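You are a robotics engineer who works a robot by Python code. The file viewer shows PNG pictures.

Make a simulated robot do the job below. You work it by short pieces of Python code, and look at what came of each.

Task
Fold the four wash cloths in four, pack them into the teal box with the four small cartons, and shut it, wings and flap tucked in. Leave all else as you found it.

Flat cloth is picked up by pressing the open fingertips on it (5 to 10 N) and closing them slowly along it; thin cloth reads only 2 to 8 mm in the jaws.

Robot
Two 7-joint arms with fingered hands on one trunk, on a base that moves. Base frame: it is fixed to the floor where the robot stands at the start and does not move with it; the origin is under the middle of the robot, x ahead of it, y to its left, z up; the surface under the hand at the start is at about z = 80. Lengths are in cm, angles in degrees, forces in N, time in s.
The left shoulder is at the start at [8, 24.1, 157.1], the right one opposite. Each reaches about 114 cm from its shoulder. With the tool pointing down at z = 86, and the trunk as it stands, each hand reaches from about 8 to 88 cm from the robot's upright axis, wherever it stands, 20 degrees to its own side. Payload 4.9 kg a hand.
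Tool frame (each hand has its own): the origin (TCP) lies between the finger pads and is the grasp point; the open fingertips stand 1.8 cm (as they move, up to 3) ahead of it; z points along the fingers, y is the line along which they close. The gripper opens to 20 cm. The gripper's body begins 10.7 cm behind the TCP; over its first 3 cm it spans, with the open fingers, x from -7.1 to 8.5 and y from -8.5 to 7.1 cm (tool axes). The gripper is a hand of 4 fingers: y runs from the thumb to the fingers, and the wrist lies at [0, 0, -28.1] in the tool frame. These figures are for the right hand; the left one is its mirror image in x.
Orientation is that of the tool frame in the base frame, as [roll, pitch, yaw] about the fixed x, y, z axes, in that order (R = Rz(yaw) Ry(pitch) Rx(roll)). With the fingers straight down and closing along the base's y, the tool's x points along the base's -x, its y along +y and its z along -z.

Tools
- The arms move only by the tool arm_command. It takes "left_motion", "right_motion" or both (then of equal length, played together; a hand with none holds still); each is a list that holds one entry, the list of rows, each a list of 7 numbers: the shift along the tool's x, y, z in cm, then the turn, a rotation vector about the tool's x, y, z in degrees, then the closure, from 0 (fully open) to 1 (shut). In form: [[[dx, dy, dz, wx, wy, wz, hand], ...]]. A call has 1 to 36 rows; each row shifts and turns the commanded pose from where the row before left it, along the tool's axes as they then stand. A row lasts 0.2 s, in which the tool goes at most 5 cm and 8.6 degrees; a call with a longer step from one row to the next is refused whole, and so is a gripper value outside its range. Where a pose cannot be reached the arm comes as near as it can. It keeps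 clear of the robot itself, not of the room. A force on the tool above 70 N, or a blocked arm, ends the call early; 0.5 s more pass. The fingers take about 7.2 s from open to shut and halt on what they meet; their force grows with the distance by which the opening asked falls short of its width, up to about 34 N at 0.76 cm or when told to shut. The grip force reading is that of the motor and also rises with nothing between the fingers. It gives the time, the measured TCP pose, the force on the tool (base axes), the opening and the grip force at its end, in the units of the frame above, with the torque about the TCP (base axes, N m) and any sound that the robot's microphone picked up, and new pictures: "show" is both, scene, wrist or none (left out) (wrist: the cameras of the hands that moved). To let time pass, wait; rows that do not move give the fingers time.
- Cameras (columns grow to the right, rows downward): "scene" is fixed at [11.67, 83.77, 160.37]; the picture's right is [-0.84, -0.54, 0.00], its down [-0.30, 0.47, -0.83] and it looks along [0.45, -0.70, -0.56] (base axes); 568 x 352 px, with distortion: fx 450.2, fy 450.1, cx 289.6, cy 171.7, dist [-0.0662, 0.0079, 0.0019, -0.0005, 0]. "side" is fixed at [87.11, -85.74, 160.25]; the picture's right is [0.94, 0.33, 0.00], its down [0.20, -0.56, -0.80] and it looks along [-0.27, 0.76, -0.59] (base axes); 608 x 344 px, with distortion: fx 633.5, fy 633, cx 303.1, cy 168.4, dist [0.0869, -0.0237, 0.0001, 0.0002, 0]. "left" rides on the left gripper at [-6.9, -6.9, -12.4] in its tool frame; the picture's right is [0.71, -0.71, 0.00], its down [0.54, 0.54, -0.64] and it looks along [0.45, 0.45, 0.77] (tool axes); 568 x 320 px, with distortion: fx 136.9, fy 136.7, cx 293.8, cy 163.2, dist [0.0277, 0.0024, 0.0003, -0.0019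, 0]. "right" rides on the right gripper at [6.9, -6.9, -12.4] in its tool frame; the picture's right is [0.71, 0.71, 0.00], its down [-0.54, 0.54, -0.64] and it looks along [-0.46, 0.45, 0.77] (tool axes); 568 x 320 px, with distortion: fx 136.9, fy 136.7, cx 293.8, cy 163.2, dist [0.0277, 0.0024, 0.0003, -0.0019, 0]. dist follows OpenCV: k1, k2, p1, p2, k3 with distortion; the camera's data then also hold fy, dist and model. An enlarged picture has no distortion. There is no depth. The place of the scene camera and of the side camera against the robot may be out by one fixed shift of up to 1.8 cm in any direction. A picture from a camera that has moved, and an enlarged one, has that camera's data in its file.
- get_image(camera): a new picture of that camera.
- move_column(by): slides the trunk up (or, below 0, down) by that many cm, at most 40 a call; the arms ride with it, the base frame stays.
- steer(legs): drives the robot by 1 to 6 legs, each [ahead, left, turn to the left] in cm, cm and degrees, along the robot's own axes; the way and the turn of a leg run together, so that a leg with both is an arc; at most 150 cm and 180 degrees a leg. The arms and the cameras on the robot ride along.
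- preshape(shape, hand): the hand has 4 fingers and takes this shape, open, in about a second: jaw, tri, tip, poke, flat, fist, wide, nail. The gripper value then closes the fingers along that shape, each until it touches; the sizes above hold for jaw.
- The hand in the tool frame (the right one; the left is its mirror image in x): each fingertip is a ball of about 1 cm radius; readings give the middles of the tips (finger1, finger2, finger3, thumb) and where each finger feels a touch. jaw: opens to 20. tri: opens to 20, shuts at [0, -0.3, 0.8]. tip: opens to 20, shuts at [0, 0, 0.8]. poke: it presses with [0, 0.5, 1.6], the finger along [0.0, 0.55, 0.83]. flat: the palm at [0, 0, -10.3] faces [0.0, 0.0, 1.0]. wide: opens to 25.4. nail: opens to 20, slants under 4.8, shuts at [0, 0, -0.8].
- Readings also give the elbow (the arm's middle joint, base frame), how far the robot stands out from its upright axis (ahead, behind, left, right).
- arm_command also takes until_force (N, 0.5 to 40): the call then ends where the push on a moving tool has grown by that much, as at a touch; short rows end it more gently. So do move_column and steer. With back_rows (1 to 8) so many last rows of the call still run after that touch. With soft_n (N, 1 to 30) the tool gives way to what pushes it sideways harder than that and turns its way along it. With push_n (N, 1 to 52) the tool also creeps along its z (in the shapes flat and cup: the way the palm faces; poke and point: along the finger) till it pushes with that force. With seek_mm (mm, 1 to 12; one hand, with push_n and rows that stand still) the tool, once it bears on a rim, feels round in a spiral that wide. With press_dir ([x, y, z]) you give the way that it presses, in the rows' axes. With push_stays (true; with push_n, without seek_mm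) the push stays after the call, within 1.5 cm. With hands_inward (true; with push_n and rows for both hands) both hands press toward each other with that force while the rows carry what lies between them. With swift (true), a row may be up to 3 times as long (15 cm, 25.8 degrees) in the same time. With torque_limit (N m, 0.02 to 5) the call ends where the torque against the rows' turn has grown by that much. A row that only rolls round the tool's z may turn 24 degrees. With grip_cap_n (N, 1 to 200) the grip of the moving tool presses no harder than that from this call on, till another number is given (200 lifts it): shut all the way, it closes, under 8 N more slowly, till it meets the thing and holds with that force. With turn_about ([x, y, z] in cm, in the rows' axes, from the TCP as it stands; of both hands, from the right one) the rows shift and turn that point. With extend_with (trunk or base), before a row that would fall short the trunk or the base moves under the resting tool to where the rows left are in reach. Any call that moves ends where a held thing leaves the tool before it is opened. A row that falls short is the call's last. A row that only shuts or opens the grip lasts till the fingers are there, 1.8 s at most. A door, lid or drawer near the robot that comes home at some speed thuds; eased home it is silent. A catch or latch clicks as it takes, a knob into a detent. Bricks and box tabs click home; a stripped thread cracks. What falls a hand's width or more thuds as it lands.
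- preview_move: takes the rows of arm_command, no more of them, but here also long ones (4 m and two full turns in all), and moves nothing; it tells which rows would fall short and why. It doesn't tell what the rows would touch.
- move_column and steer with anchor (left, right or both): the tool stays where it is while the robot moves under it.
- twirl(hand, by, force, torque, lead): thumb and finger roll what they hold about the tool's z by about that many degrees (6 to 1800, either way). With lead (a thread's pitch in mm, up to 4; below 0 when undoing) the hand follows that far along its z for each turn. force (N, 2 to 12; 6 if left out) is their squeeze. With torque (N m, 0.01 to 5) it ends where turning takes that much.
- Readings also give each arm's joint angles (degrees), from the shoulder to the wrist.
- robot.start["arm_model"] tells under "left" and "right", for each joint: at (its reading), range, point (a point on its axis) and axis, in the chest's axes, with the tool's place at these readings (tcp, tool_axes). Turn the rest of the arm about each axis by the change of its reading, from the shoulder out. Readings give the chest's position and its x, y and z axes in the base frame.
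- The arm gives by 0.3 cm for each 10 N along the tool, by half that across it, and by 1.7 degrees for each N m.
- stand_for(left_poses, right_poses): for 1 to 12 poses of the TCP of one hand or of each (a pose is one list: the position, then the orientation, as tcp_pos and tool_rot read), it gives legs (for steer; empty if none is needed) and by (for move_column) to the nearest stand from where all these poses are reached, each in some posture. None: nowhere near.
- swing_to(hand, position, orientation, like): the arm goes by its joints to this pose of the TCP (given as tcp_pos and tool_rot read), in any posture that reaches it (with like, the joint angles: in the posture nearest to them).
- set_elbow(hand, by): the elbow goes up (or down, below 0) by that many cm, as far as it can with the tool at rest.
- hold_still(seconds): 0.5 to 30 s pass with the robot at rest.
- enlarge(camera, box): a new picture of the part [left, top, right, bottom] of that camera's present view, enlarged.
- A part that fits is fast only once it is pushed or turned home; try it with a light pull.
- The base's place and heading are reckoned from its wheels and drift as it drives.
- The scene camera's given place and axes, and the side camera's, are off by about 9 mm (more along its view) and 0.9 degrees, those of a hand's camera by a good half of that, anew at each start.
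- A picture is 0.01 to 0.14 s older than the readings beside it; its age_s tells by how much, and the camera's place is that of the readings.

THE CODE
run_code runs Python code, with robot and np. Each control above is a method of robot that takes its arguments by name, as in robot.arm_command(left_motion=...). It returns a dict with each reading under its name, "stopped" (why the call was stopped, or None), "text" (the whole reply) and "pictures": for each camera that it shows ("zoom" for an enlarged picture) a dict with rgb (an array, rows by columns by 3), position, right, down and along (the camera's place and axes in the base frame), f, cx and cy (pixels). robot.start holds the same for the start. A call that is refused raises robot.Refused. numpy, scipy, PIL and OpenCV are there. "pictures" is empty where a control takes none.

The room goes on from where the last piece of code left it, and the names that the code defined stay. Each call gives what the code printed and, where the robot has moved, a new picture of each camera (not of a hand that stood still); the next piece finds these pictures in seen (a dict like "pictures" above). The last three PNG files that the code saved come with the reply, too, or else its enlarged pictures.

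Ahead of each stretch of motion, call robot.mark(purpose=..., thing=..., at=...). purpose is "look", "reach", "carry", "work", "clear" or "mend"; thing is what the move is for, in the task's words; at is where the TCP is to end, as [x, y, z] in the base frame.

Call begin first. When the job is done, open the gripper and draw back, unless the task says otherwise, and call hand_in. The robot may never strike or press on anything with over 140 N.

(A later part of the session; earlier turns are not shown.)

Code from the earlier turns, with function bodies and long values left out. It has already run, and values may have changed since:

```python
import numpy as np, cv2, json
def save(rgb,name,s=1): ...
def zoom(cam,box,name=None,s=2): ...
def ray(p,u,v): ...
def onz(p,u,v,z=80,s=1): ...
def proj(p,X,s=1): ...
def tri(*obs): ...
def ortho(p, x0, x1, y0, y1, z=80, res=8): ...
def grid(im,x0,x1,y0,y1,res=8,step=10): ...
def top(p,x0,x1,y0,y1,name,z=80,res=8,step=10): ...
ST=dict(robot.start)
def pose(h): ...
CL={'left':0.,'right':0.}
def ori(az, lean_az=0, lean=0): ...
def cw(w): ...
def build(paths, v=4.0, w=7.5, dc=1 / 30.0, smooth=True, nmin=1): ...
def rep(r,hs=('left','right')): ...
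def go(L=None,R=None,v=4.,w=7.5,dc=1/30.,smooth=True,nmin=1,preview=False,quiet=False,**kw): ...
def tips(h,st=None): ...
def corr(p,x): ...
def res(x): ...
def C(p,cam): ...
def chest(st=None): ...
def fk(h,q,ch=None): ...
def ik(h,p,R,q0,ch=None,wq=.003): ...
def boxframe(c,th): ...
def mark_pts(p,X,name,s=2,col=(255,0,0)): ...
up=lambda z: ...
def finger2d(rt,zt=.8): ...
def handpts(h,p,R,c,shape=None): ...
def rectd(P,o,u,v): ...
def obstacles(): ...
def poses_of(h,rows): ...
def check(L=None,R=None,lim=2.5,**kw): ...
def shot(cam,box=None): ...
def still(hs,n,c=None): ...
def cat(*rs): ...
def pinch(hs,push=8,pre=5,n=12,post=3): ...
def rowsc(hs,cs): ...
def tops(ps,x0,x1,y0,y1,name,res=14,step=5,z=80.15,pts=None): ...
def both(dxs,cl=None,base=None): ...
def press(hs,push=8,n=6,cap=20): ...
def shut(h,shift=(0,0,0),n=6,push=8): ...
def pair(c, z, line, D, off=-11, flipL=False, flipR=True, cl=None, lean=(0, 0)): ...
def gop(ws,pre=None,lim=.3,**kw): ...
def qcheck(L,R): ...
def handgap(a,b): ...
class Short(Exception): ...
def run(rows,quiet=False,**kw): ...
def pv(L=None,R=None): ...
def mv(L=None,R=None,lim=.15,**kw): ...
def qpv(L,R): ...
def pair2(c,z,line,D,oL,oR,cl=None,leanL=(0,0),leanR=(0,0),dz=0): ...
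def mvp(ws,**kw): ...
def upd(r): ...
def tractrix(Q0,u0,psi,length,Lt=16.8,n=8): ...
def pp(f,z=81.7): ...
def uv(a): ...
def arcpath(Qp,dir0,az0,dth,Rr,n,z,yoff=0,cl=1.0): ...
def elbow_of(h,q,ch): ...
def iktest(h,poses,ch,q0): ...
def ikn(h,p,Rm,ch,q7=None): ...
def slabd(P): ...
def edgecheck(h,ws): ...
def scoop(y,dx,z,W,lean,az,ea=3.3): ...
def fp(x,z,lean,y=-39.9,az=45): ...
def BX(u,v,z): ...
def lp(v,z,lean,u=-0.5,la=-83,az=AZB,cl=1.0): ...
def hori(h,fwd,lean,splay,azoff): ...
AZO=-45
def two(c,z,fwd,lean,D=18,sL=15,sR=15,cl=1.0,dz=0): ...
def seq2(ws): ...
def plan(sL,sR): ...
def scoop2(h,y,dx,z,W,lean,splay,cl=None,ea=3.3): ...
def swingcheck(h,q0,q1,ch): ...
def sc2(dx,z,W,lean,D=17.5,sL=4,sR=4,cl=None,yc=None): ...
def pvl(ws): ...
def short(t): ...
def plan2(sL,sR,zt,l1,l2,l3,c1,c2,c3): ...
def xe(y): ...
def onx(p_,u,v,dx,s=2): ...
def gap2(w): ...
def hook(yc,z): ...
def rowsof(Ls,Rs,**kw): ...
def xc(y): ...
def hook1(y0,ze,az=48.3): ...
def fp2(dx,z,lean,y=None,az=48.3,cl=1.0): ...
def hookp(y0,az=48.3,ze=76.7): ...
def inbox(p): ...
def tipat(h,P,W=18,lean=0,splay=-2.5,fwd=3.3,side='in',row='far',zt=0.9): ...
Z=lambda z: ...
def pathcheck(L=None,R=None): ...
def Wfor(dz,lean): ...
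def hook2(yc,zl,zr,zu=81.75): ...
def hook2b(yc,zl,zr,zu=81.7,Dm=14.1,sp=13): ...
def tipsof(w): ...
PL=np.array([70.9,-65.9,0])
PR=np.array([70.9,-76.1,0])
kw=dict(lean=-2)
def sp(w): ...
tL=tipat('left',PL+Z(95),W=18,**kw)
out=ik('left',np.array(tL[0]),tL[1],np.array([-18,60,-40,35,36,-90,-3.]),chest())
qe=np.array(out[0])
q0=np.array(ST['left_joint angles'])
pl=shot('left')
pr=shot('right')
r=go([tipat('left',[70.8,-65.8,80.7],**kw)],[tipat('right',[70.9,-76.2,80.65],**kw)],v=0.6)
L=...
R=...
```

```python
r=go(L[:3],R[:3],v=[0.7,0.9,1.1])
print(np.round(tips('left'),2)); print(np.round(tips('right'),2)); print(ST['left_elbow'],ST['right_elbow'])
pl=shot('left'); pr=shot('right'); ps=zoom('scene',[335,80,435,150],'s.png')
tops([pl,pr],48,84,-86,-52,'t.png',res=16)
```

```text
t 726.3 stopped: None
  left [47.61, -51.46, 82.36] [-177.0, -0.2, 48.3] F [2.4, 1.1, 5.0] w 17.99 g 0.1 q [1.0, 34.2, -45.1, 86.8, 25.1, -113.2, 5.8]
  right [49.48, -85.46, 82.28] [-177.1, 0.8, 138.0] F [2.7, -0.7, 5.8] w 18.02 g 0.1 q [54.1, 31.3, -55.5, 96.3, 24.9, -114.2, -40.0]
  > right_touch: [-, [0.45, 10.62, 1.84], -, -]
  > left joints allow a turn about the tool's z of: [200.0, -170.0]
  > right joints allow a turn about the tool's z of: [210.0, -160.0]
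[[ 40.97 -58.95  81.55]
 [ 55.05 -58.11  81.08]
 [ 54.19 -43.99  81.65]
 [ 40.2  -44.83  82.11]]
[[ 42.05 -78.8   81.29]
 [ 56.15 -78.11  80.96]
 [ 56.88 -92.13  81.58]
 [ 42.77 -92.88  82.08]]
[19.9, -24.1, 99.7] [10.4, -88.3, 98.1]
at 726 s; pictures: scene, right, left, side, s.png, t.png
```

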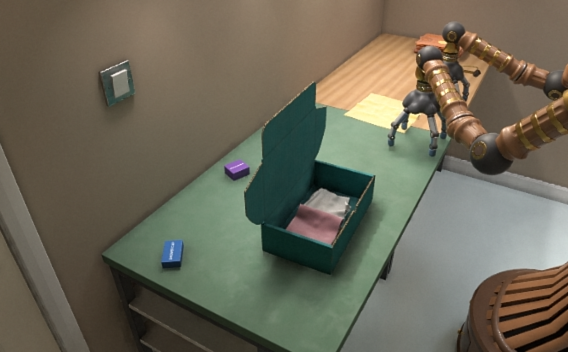

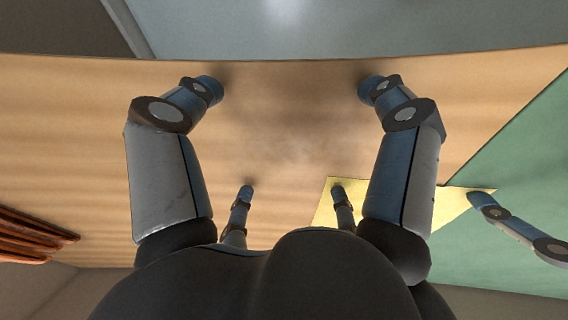

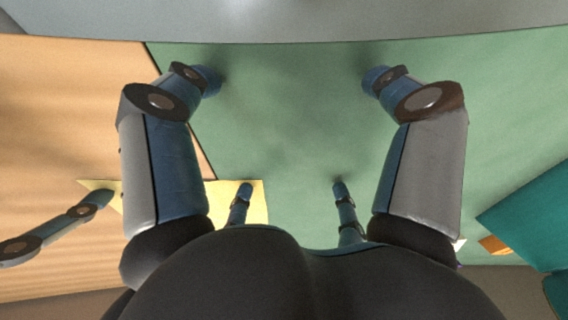

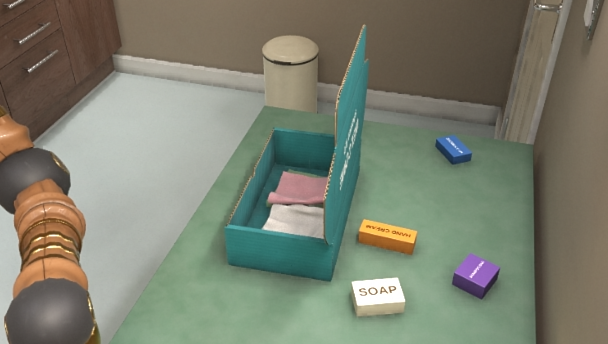

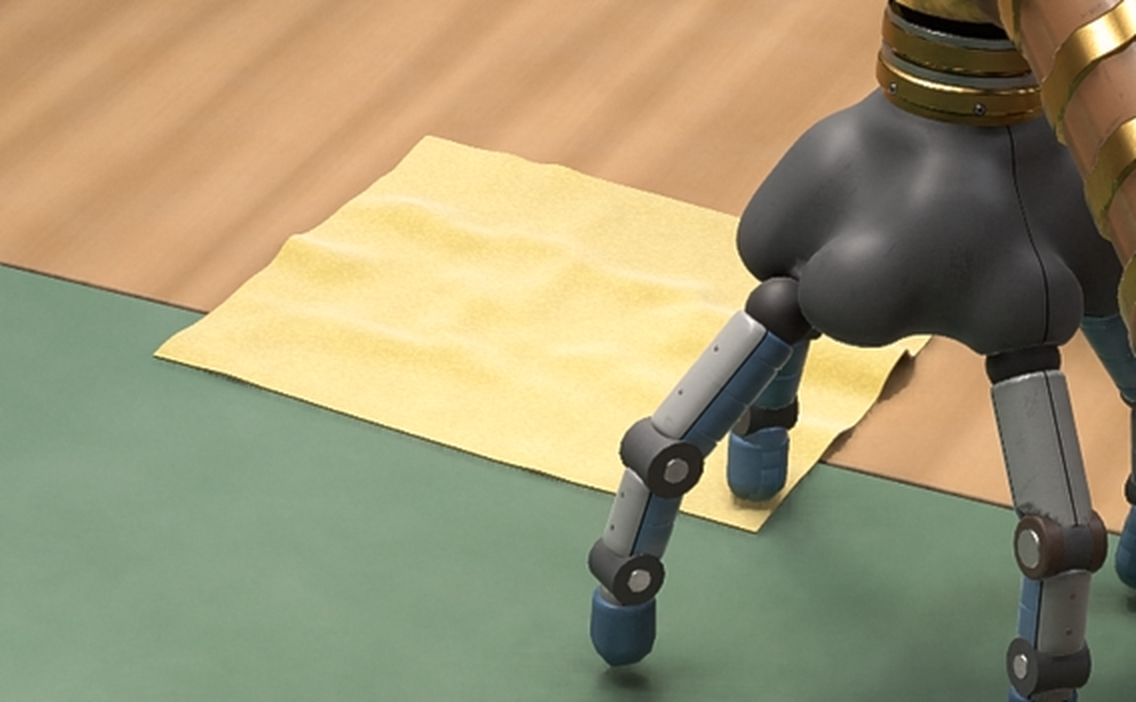

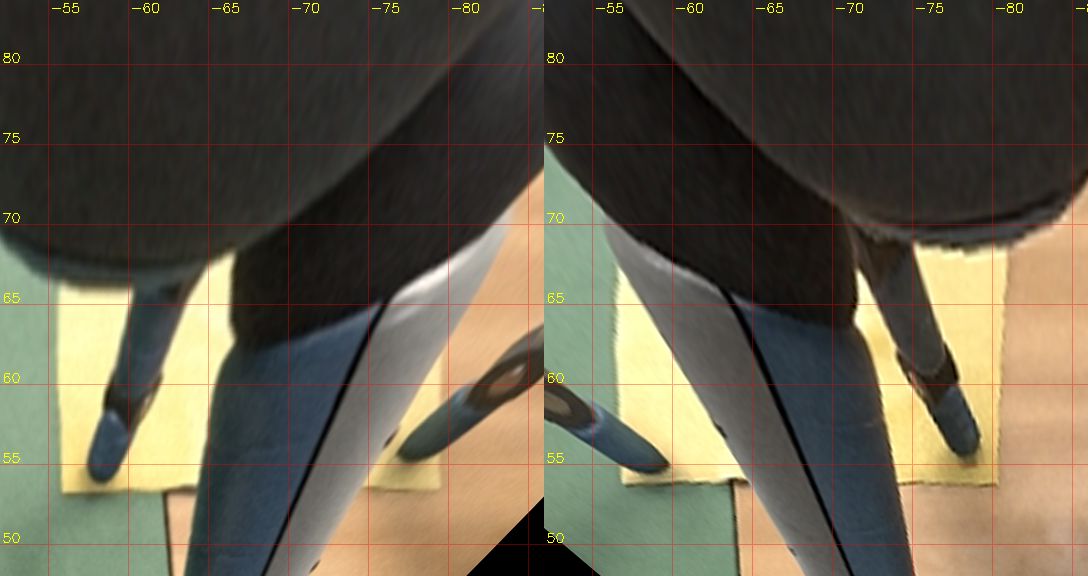

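```python
L=[tipat('left',[50,-58.0,80.7],lean=-1),tipat('left',[44,-58.1,80.7],lean=1.5),tipat('left',[39.2,-58.2,80.7],lean=2)]
R=[tipat('right',[51.4,-78.2,80.65],lean=-1),tipat('right',[45.7,-78.3,80.65],lean=1.5),tipat('right',[41.0,-78.4,80.65],lean=2)]
t=pvl(list(zip(L,R))); print(short(t))
if 'every row' in t:
    r=go(L,R,v=1.1)
    print(np.round(tips('left'),2)); print(np.round(tips('right'),2)); print(ST['left_elbow'],ST['right_elbow'],ST['chest position'])
    pl=shot('left'); pr=shot('right'); ps=zoom('scene',[375,85,475,160],'s.png')
    tops([pl,pr],30,64,-86,-52,'t.png',res=18)
```

```text
every row is in reach
t 729.9 stopped: None
  left [31.73, -51.49, 81.81] [-179.9, -3.2, 48.6] F [6.4, 0.6, 5.2] w 18.02 g 0.0 q [23.1, 30.6, -81.1, 112.1, 30.0, -114.8, 27.9]
  right [34.29, -85.78, 81.87] [-179.8, 2.9, 138.3] F [2.0, 0.7, 6.2] w 18.02 g 0.0 q [96.2, 27.7, -93.2, 121.2, 28.2, -114.1, -36.9]
  > right_touch: [-, [0.6, 10.46, 1.84], -, -]
  > left joints allow a turn about the tool's z of: [230.0, -140.0]
  > right joints allow a turn about the tool's z of: [210.0, -190.0]
[[ 25.2  -59.    80.48]
 [ 39.27 -58.1   81.03]
 [ 38.31 -43.99  81.62]
 [ 24.33 -44.88  81.06]]
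[[ 26.88 -79.16  80.52]
 [ 40.85 -78.41  81.04]
 [ 41.77 -92.39  81.53]
 [ 27.66 -93.24  81.19]]
[15.2, -16.3, 96.8] [-5.2, -91.0, 95.3] [-15.17, -46.21, 134.97]
at 730 s; pictures: scene, right, left, side, s.png, t.png
```

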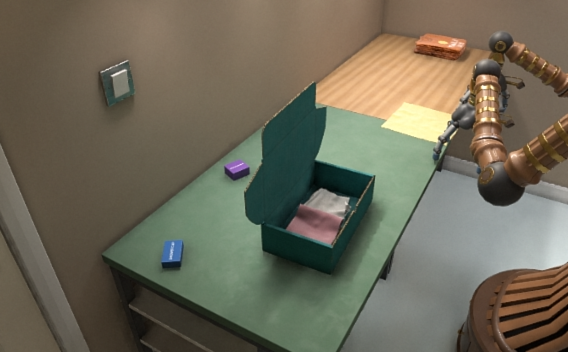

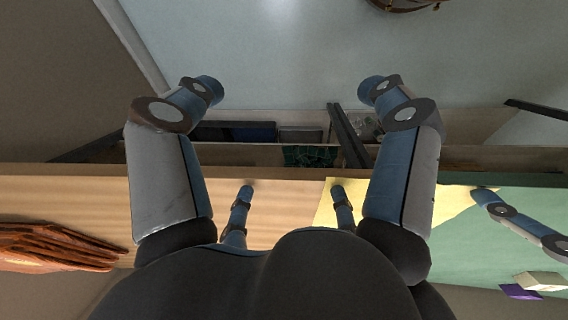

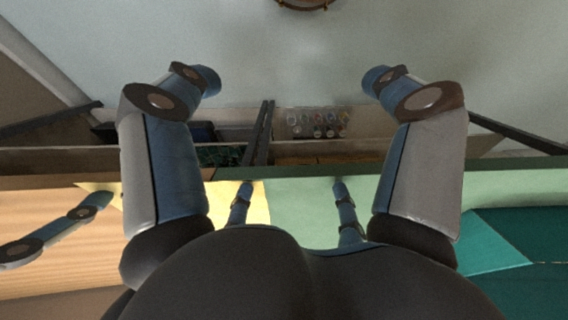

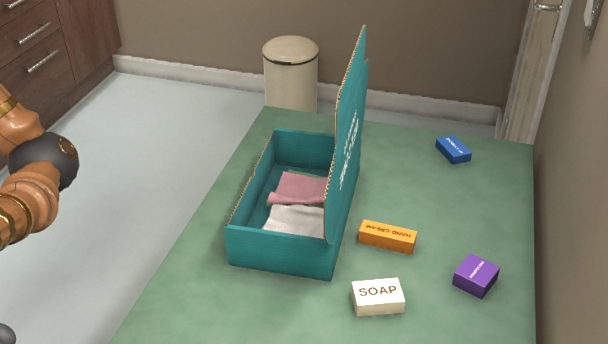

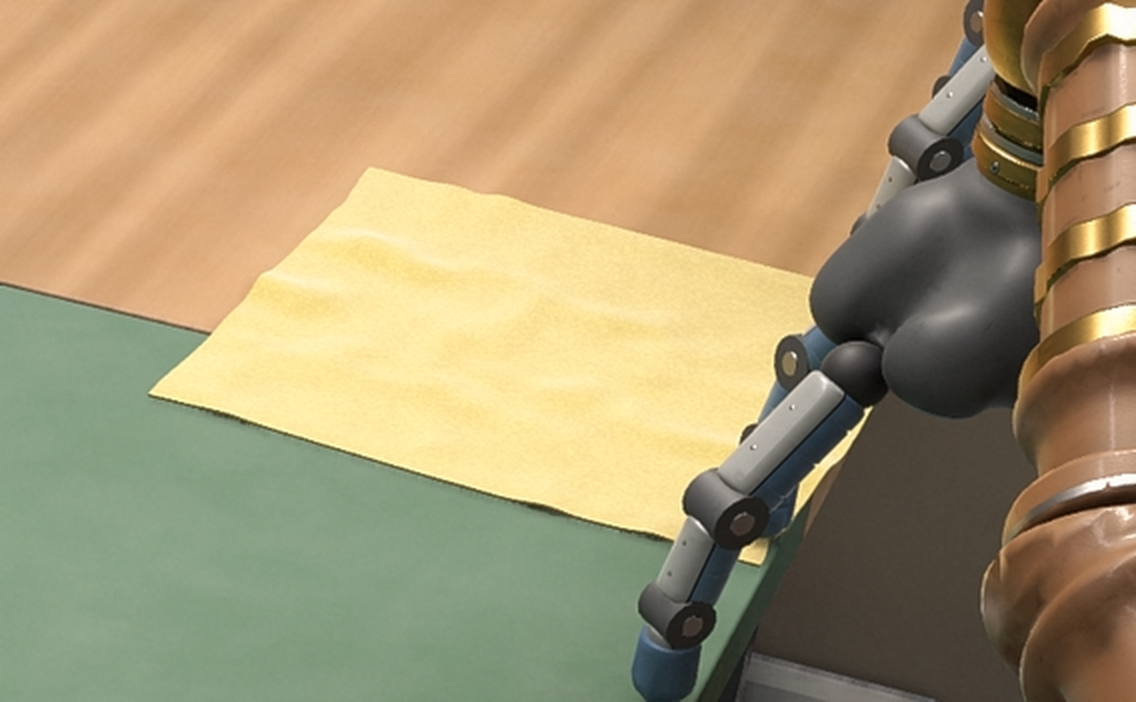

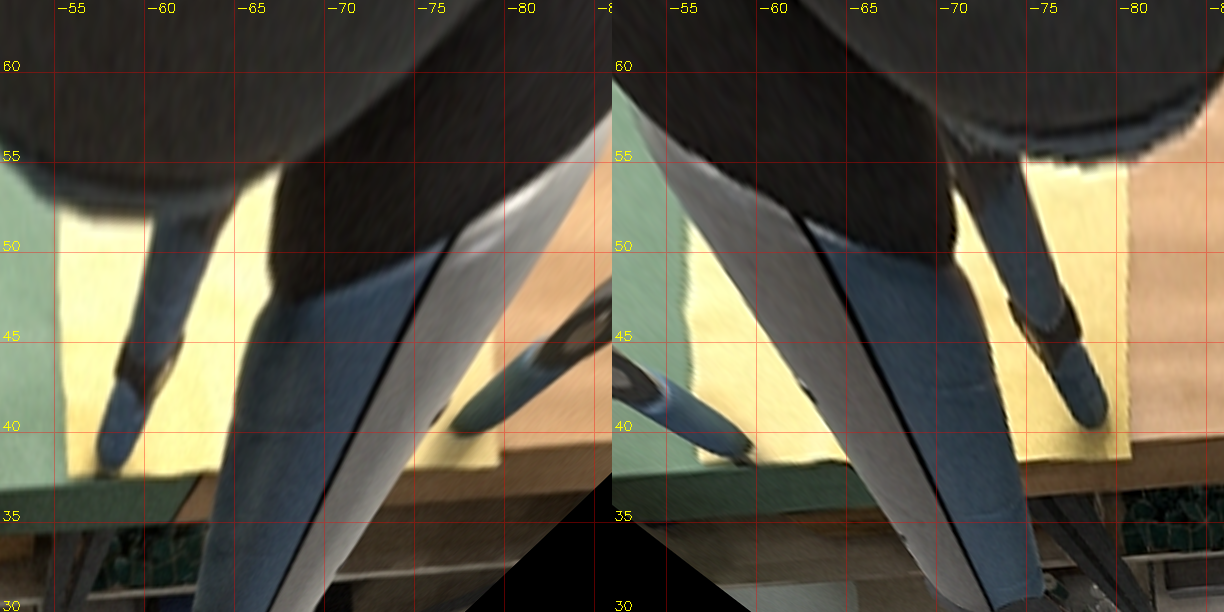

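```python
robot.mark(purpose='work',thing='yellow wash cloth: draw its near edge over the table edge',at=[31.3,-51.5,82.0])
r=robot.move_column(by=12); upd(r); print(ST['chest position'])
L=[tipat('left',[44.0,-58.2,83.5],lean=1),tipat('left',[44.0,-58.2,80.75],lean=1)]
R=[tipat('right',[44.7,-78.2,83.5],lean=1),tipat('right',[44.7,-78.2,80.7],lean=1)]
L2=[tipat('left',[38.6,-58.0,80.8],lean=1)]; R2=[tipat('right',[39.85,-78.3,80.75],lean=1)]
YC=-68.1
t=pvl(list(zip(L+L2,R+R2))+[sc2(-8,82,9,60,D=20)]+hook2(YC,74.5,74.5)); print(short(t))
t=pvl(list(zip(L+L2,R+R2)))
if 'every row' in t:
    r=go(L,R,v=[2.5,0.7])
    print(np.round(tips('left'),2)); print(np.round(tips('right'),2)); print(ST['left_elbow'],ST['right_elbow'])
    pl=shot('left'); pr=shot('right')
    tops([pl,pr],30,64,-86,-52,'t.png',res=18)
```

```text
[-15.08, -46.27, 146.94]
right hand would fall short: row 4, 5, 6, 7, 8, 9, 10, 11, 12, 13 (row 4: joint 1, 3 at its end (1 is at the shoulder); short by 1.9 cm and 13.0 degre
t 734.3 stopped: None
  left [36.42, -51.66, 81.98] [-179.3, -2.5, 48.1] F [1.2, 3.5, 2.8] w 17.95 g 0.0 q [23.2, 34.6, -88.0, 94.2, 32.6, -96.2, 25.0]
  right [38.03, -85.65, 81.94] [-179.2, 2.8, 138.4] F [-0.5, 0.3, 3.4] w 17.95 g 0.1 q [90.4, 34.3, -101.4, 104.4, 30.9, -94.7, -31.1]
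  > left joints allow a turn about the tool's z of: [230.0, -170.0]
  > right joints allow a turn about the tool's z of: [230.0, -190.0]
[[ 29.81 -59.12  80.77]
 [ 43.83 -58.22  80.9 ]
 [ 43.06 -44.22  81.67]
 [ 29.06 -44.99  81.33]]
[[ 30.6  -79.05  80.6 ]
 [ 44.57 -78.28  81.01]
 [ 45.51 -92.25  81.59]
 [ 31.4  -93.12  81.37]]
[17.2, -15.4, 110.3] [-3.2, -94.6, 109.6]
at 734 s; pictures: scene, right, left, side, t.png
```

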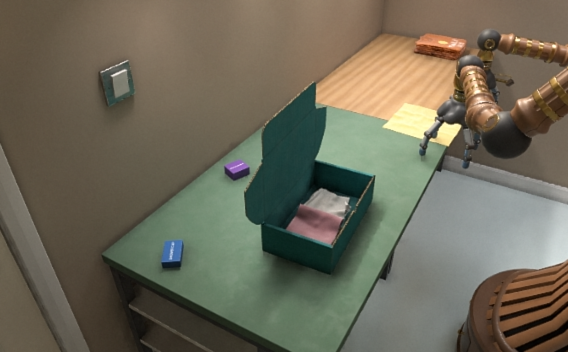

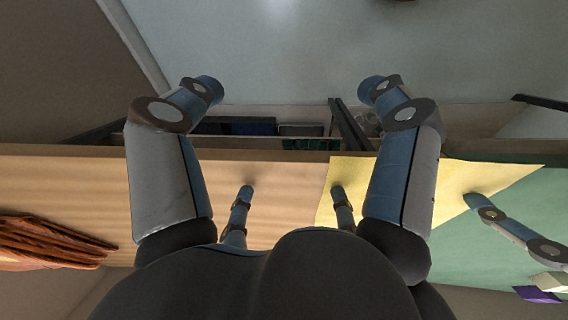

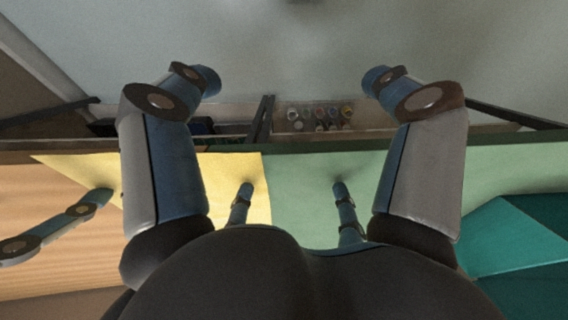

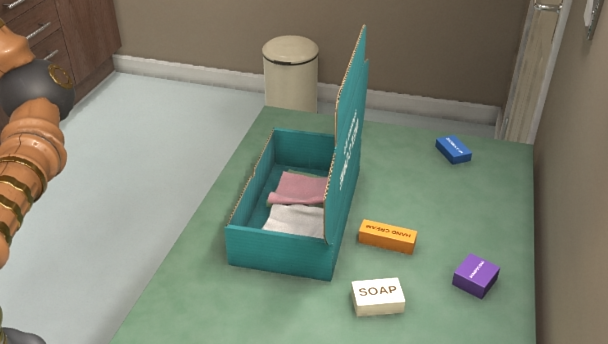

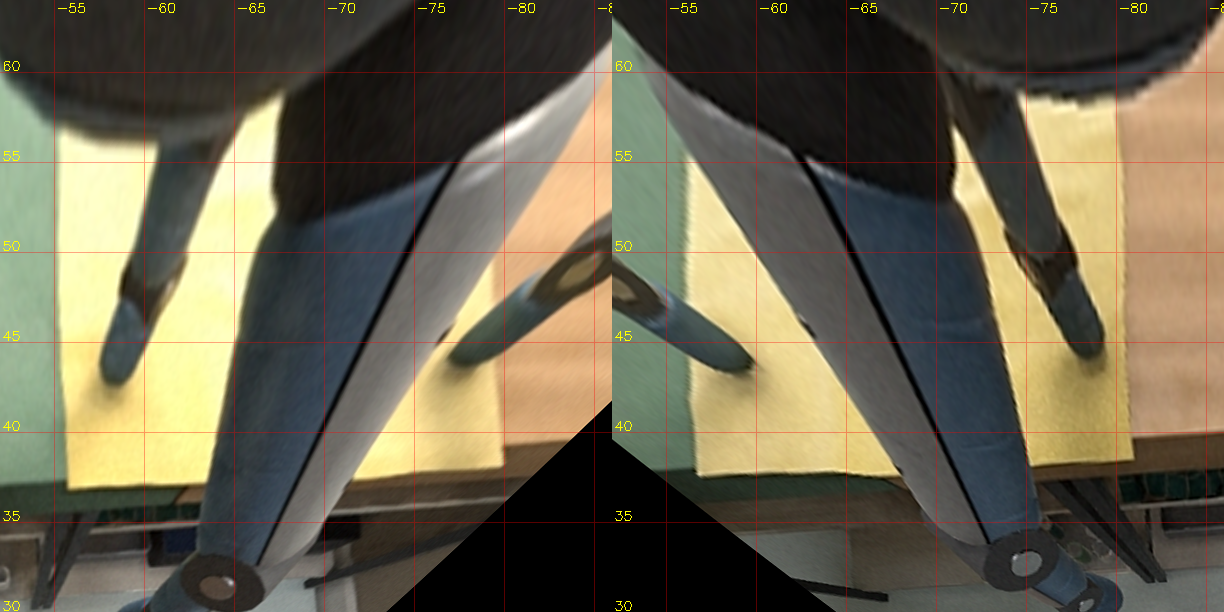

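```python
L2=[tipat('left',[43.0,-58.1,80.65],lean=1),tipat('left',[38.6,-58.1,80.65],lean=1)]; R2=[tipat('right',[43.9,-78.3,80.68],lean=1),tipat('right',[39.85,-78.4,80.68],lean=1)]
r=go(L2,R2,v=[0.6,0.9])
print(np.round(tips('left'),2)); print(np.round(tips('right'),2)); print(ST['left_elbow'],ST['right_elbow'])
pl=shot('left'); pr=shot('right'); ps=zoom('scene',[385,90,485,165],'s.png')
save(pl['rgb'],'l.png',2); save(pr['rgb'],'r.png',2)
```

```text
t 736.4 stopped: None
  left [31.25, -51.53, 81.81] [-179.7, -2.2, 49.0] F [6.1, 0.1, 4.6] w 18.09 g 0.1 q [29.2, 31.2, -94.7, 100.9, 29.4, -98.1, 28.8]
  right [33.34, -85.69, 81.84] [-179.7, 2.5, 138.2] F [2.7, 0.6, 6.0] w 18.05 g 0.0 q [97.0, 41.4, -112.4, 110.3, 35.2, -90.5, -24.8]
  > left joints allow a turn about the tool's z of: [240.0, -170.0]
  > right joints allow a turn about the tool's z of: [210.0, -190.0]
[[ 24.76 -59.1   80.66]
 [ 38.9  -58.16  80.94]
 [ 37.77 -43.99  81.44]
 [ 23.79 -44.98  81.09]]
[[ 25.94 -79.05  80.55]
 [ 39.87 -78.27  81.05]
 [ 40.8  -92.31  81.43]
 [ 26.69 -93.14  81.18]]
[14.1, -14.1, 108.6] [-6.7, -98.7, 112.4]
at 737 s; pictures: scene, right, left, side, s.png, l.png, r.png
```

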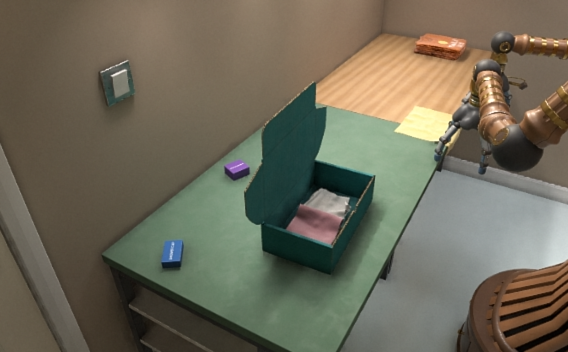

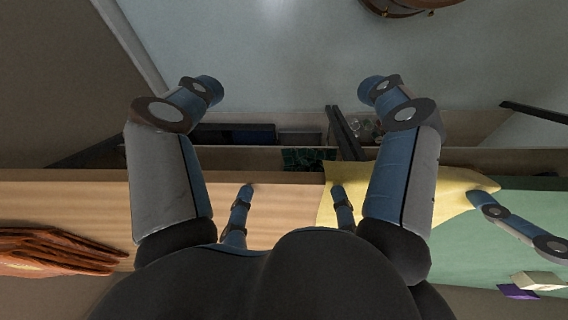

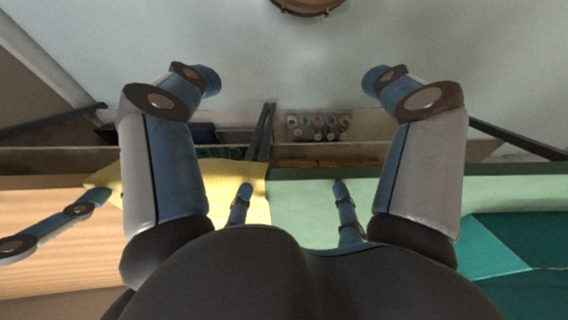

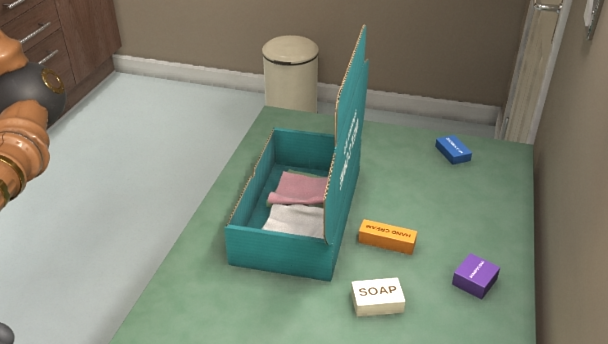

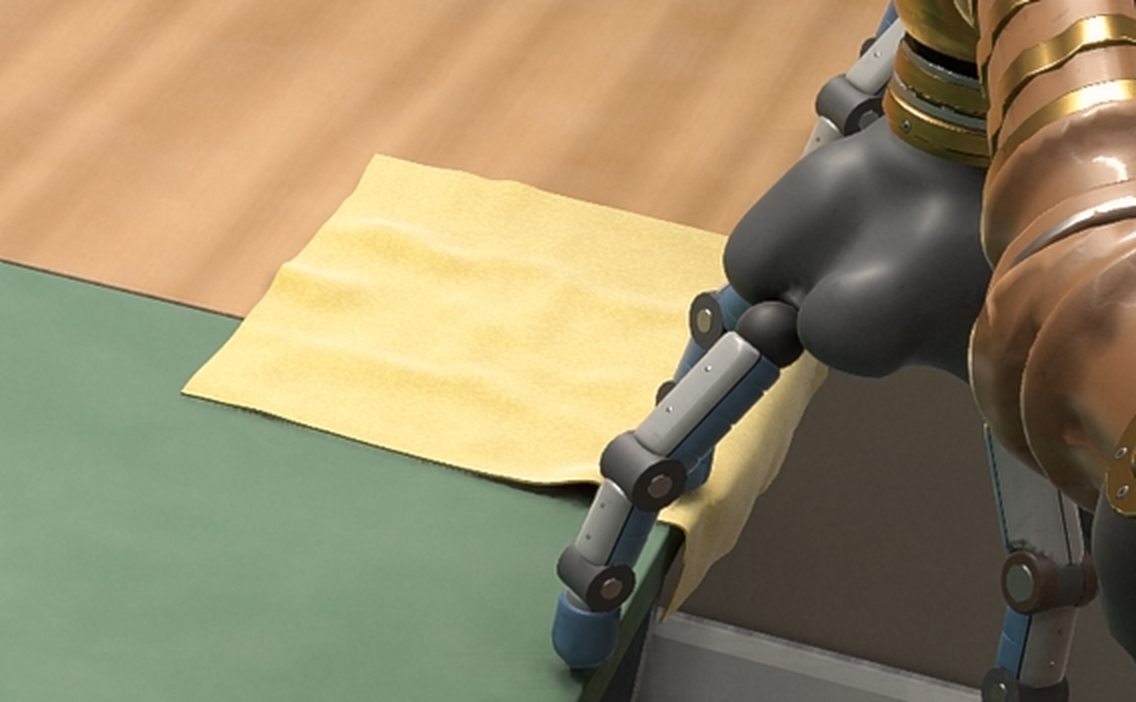

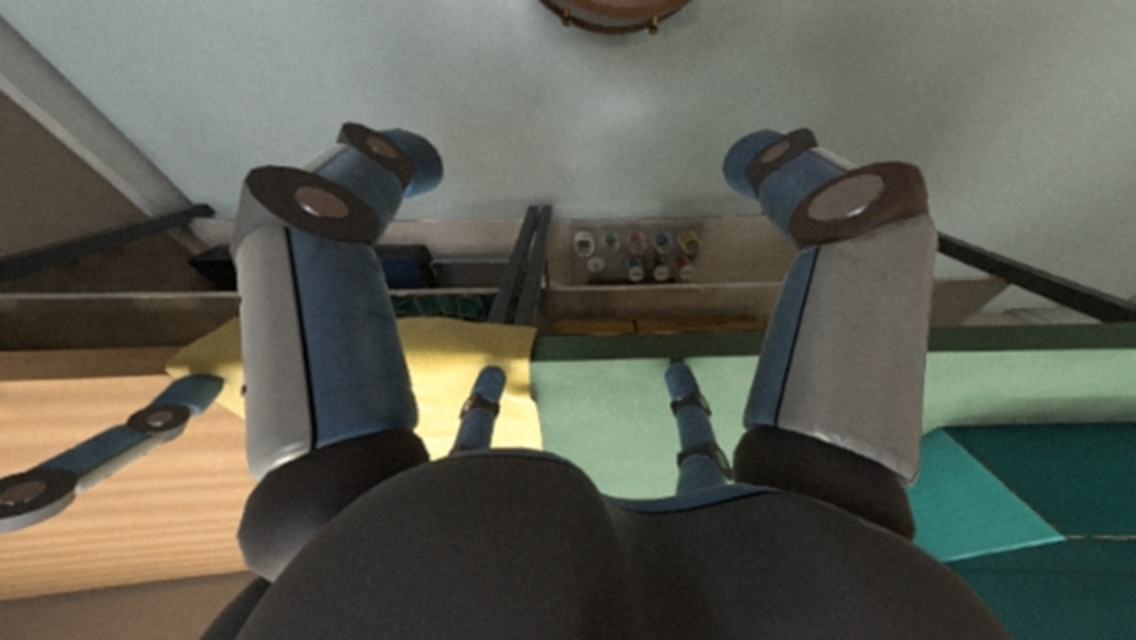

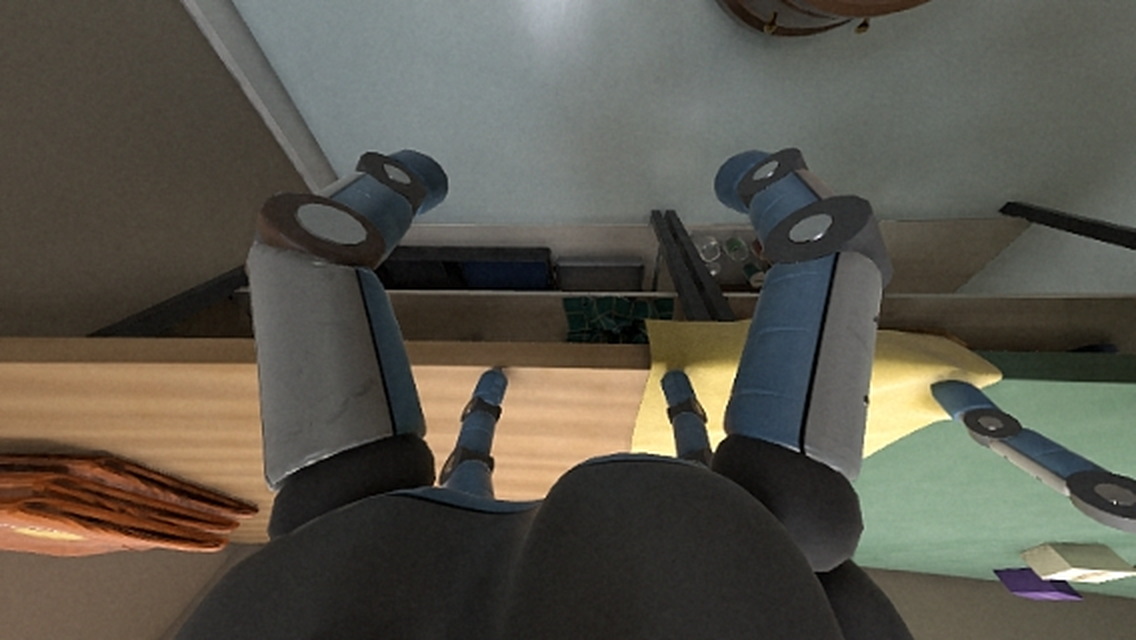

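```python
robot.mark(purpose='reach',thing='yellow wash cloth, overhanging edge',at=[31,-58.4,85.3])
r=go([tipat('left',[38.9,-58.1,83],W=17,lean=1)],[tipat('right',[40.6,-78.4,83],W=17,lean=1)],v=1.2,quiet=True)
r=robot.set_elbow(hand='right',by=-15); upd(r); rep(r,('right',)); print(ST['right_elbow'])
YC=-68.1
print(short(pvl([sc2(-8,82,9,60,D=20)]+hook2(YC,74.5,74.5))))
```

```text
t 741.0 stopped: None
  right [34.19, -85.45, 83.94] [-178.0, 2.2, 138.5] F [0.6, 0.8, -0.7] w 16.66 g 0.0 q [107.3, 17.0, -101.5, 111.1, 14.2, -106.4, -48.9]
  > right hand out of reach, approached as far as the arm can: row 1
[-7.0, -83.0, 104.0]
right hand would fall short: row 1, 2, 3, 4, 5, 6, 7, 8, 9, 10 (row 1: joint 1, 3 at its end (1 is at the shoulder); short by 1.6 cm and 14.0 degrees;
at 741 s; pictures: scene, right, left, side
```

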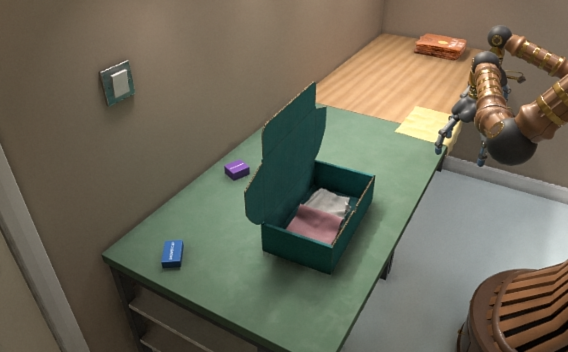

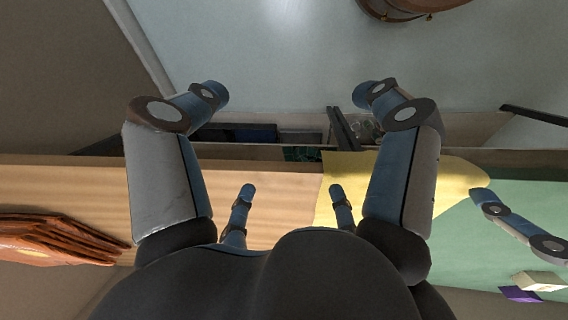

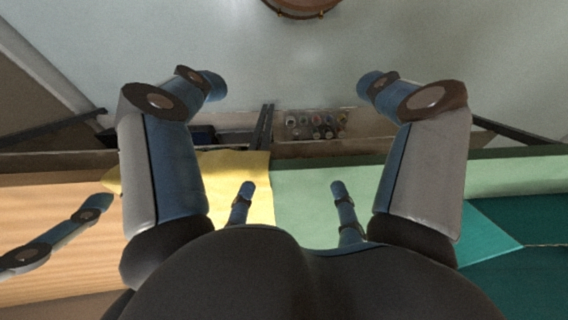

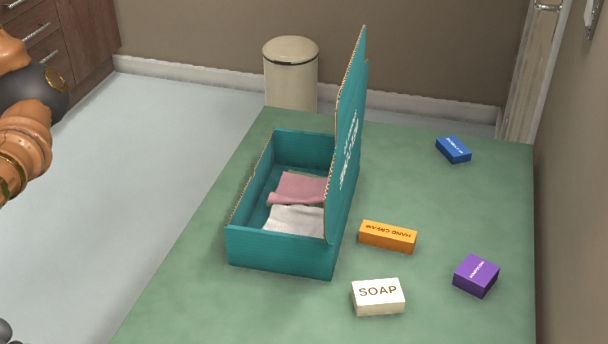

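```python
q0=np.array(ST['right_joint angles'])
for P,ln,seed in (([33,-86,88],20,[-30,-15,30,118,0,-85,-30]),([34,-87,88],10,[-40,-10,40,115,5,-100,-40]),([31,-85,88],35,[-35,-25,30,120,0,-65,-25])):
    Rm=hori('right',3.3,ln,2,AZO); out=ik('right',np.array(P,float),Rm,np.array(seed,float),chest()); qe=np.array(out[0]); print(np.round(qe),round(out[1],3))
    for s in np.linspace(0,1,7):
        f=fk('right',q0+s*(qe-q0),chest()); Pp=np.array(handpts('right',f[0],f[1],CL['right'])); A=np.array(handpts('left',*pose('left'),CL['left']))
        print('  ',np.round(f[0],1),np.round(f[2][3]),'table',round(float(slabd(Pp).min()),1),'gap',round(float((np.linalg.norm(A[:,None,:3]-Pp[None,:,:3],axis=2)-A[:,3,None]-Pp[None,:,3]).min()),1))
```

```text
[-27. -17.  47. 123.  21. -92. -60.] 0.001
   [ 33.7 -85.5  84.2] [ -7. -83. 104.] table 2.0 gap 16.6
   [ 42.  -80.8  89.8] [ -3. -79. 103.] table 7.4 gap 13.7
   [ 45.1 -75.8  92.5] [ -1. -75. 103.] table 7.7 gap 8.5
   [ 43.9 -72.7  91.9] [ -3. -71. 102.] table 6.4 gap 5.3
   [ 40.  -73.   89.2] [ -8. -70. 102.] table 5.7 gap 6.9
   [ 35.4 -77.5  87. ] [-12. -72. 102.] table 6.3 gap 9.2
   [ 33. -86.  88.] [-15. -78. 103.] table 8.3 gap 17.5
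[ -32.   -6.   55.  118.   11. -106.  -67.] 0.001
   [ 33.7 -85.5  84.2] [ -7. -83. 104.] table 2.0 gap 16.6
   [ 41.  -83.9  89.7] [ -2. -81. 104.] table 8.4 gap 16.9
   [ 44.3 -81.3  92.7] [  0. -77. 103.] table 9.2 gap 14.1
   [ 44.2 -79.2  92.8] [  0. -74. 103.] table 8.6 gap 12.1
   [ 41.4 -79.   90.9] [ -2. -72. 102.] table 7.6 gap 12.2
   [ 37.4 -81.6  88.6] [ -5. -72. 102.] table 7.5 gap 13.8
   [ 34. -87.  88.] [ -7. -74. 102.] table 7.1 gap 18.5
[-40. -41.  44. 127.  27. -60. -42.] 0.002
   [ 33.7 -85.5  84.2] [ -7. -83. 104.] table 2.0 gap 16.6
   [ 44.5 -74.   90.1] [ -3. -76. 103.] table 5.5 gap 6.5
   [ 46.3 -63.8  92.1] [ -4. -69. 102.] table 5.4 gap -1.2
   [ 41.6 -58.6  89.3] [-11. -65. 102.] table 2.6 gap -1.9
   [ 33.6 -60.9  84.2] [-20. -68. 104.] table 2.4 gap -1.7
   [ 28.  -71.3  82. ] [-26. -77. 107.] table 4.6 gap 3.9
   [ 31. -85.  88.] [-26. -90. 111.] table 10.3 gap 16.4
at 741 s; pictures: none, as the robot has not moved
```

```python
Rm=hori('right',3.3,10,2,AZO); w=(np.array([34,-87,88.]),Rm,0)
try:
    r=robot.swing_to(hand='right',position=sp(w)[:3],orientation=sp(w)[3:],like=[-32,-6,55,118,11,-106,-67]); upd(r); rep(r); print(ST['right_elbow'])
except robot.Refused as e: print('refused',e)
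print(short(pvl([sc2(-8,82,9,60,D=20)]+hook2(YC,74.5,74.5))))
```

```text
t 749.5 stopped: None
  left [31.81, -51.88, 83.8] [-178.0, -2.5, 47.9] F [2.7, 0.6, -0.5] w 16.8 g 0.0 q [25.5, 32.7, -91.2, 100.9, 31.7, -101.4, 28.6]
  right [33.92, -87.03, 88.03] [171.3, 5.6, 138.0] F [0.5, -0.5, 0.7] w 16.66 g 0.1 q [-27.0, -6.1, 50.8, 118.8, 11.5, -106.2, -67.1]
[-7.7, -73.9, 102.2]
every row is in reach
at 749 s; pictures: scene, right, side
```

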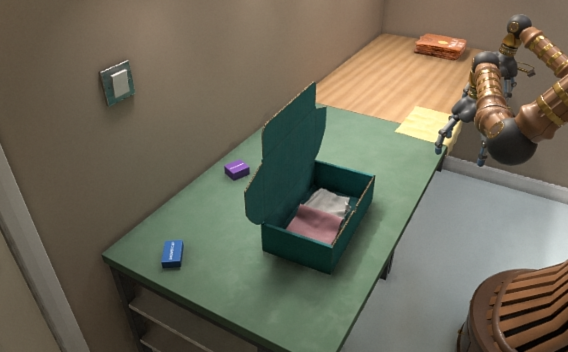

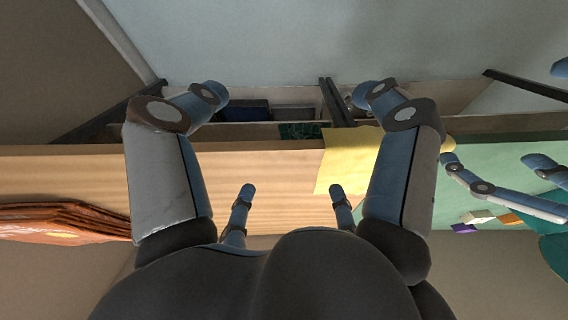

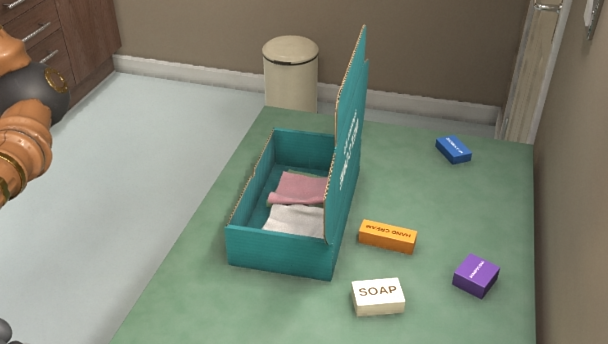

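```python
pre=sc2(-8,82,9,60,D=20)
L=[pre[0]]; R=[pre[1]]
pc=pathcheck(L,R); print({k:min(v) for k,v in pc.items()})
if min(pc['gap'])>1.5 and min(pc['left']+pc['right'])>0.6:
    r=go(L,R,v=3.5,w=5); print(ST['left_elbow'],ST['right_elbow'])
    pl=shot('left'); pr=shot('right'); ps=zoom('scene',[385,90,485,165],'s.png')
    save(pl['rgb'],'l.png',2); save(pr['rgb'],'r.png',2)
```

```text
{'left': 1.9, 'right': 7.0, 'gap': 5.3}
t 753.3 stopped: None
  left [31.34, -58.46, 85.82] [128.4, -35.9, 63.9] F [4.0, 3.0, -1.4] w 8.94 g 0.0 q [19.4, 32.1, -121.3, 101.4, -31.5, -96.8, 58.3]
  right [32.66, -78.5, 85.75] [128.4, 36.1, 122.6] F [-2.0, -2.1, 1.4] w 9.01 g 0.0 q [-19.0, -40.8, 22.4, 118.9, 32.7, -21.9, -63.9]
  > left joints allow a turn about the tool's z of: [290.0, -130.0]
  > right joints allow a turn about the tool's z of: [80.0, -230.0]
[14.0, -17.7, 107.9] [-31.6, -80.3, 110.6]
at 753 s; pictures: scene, right, left, side, s.png, l.png, r.png
```

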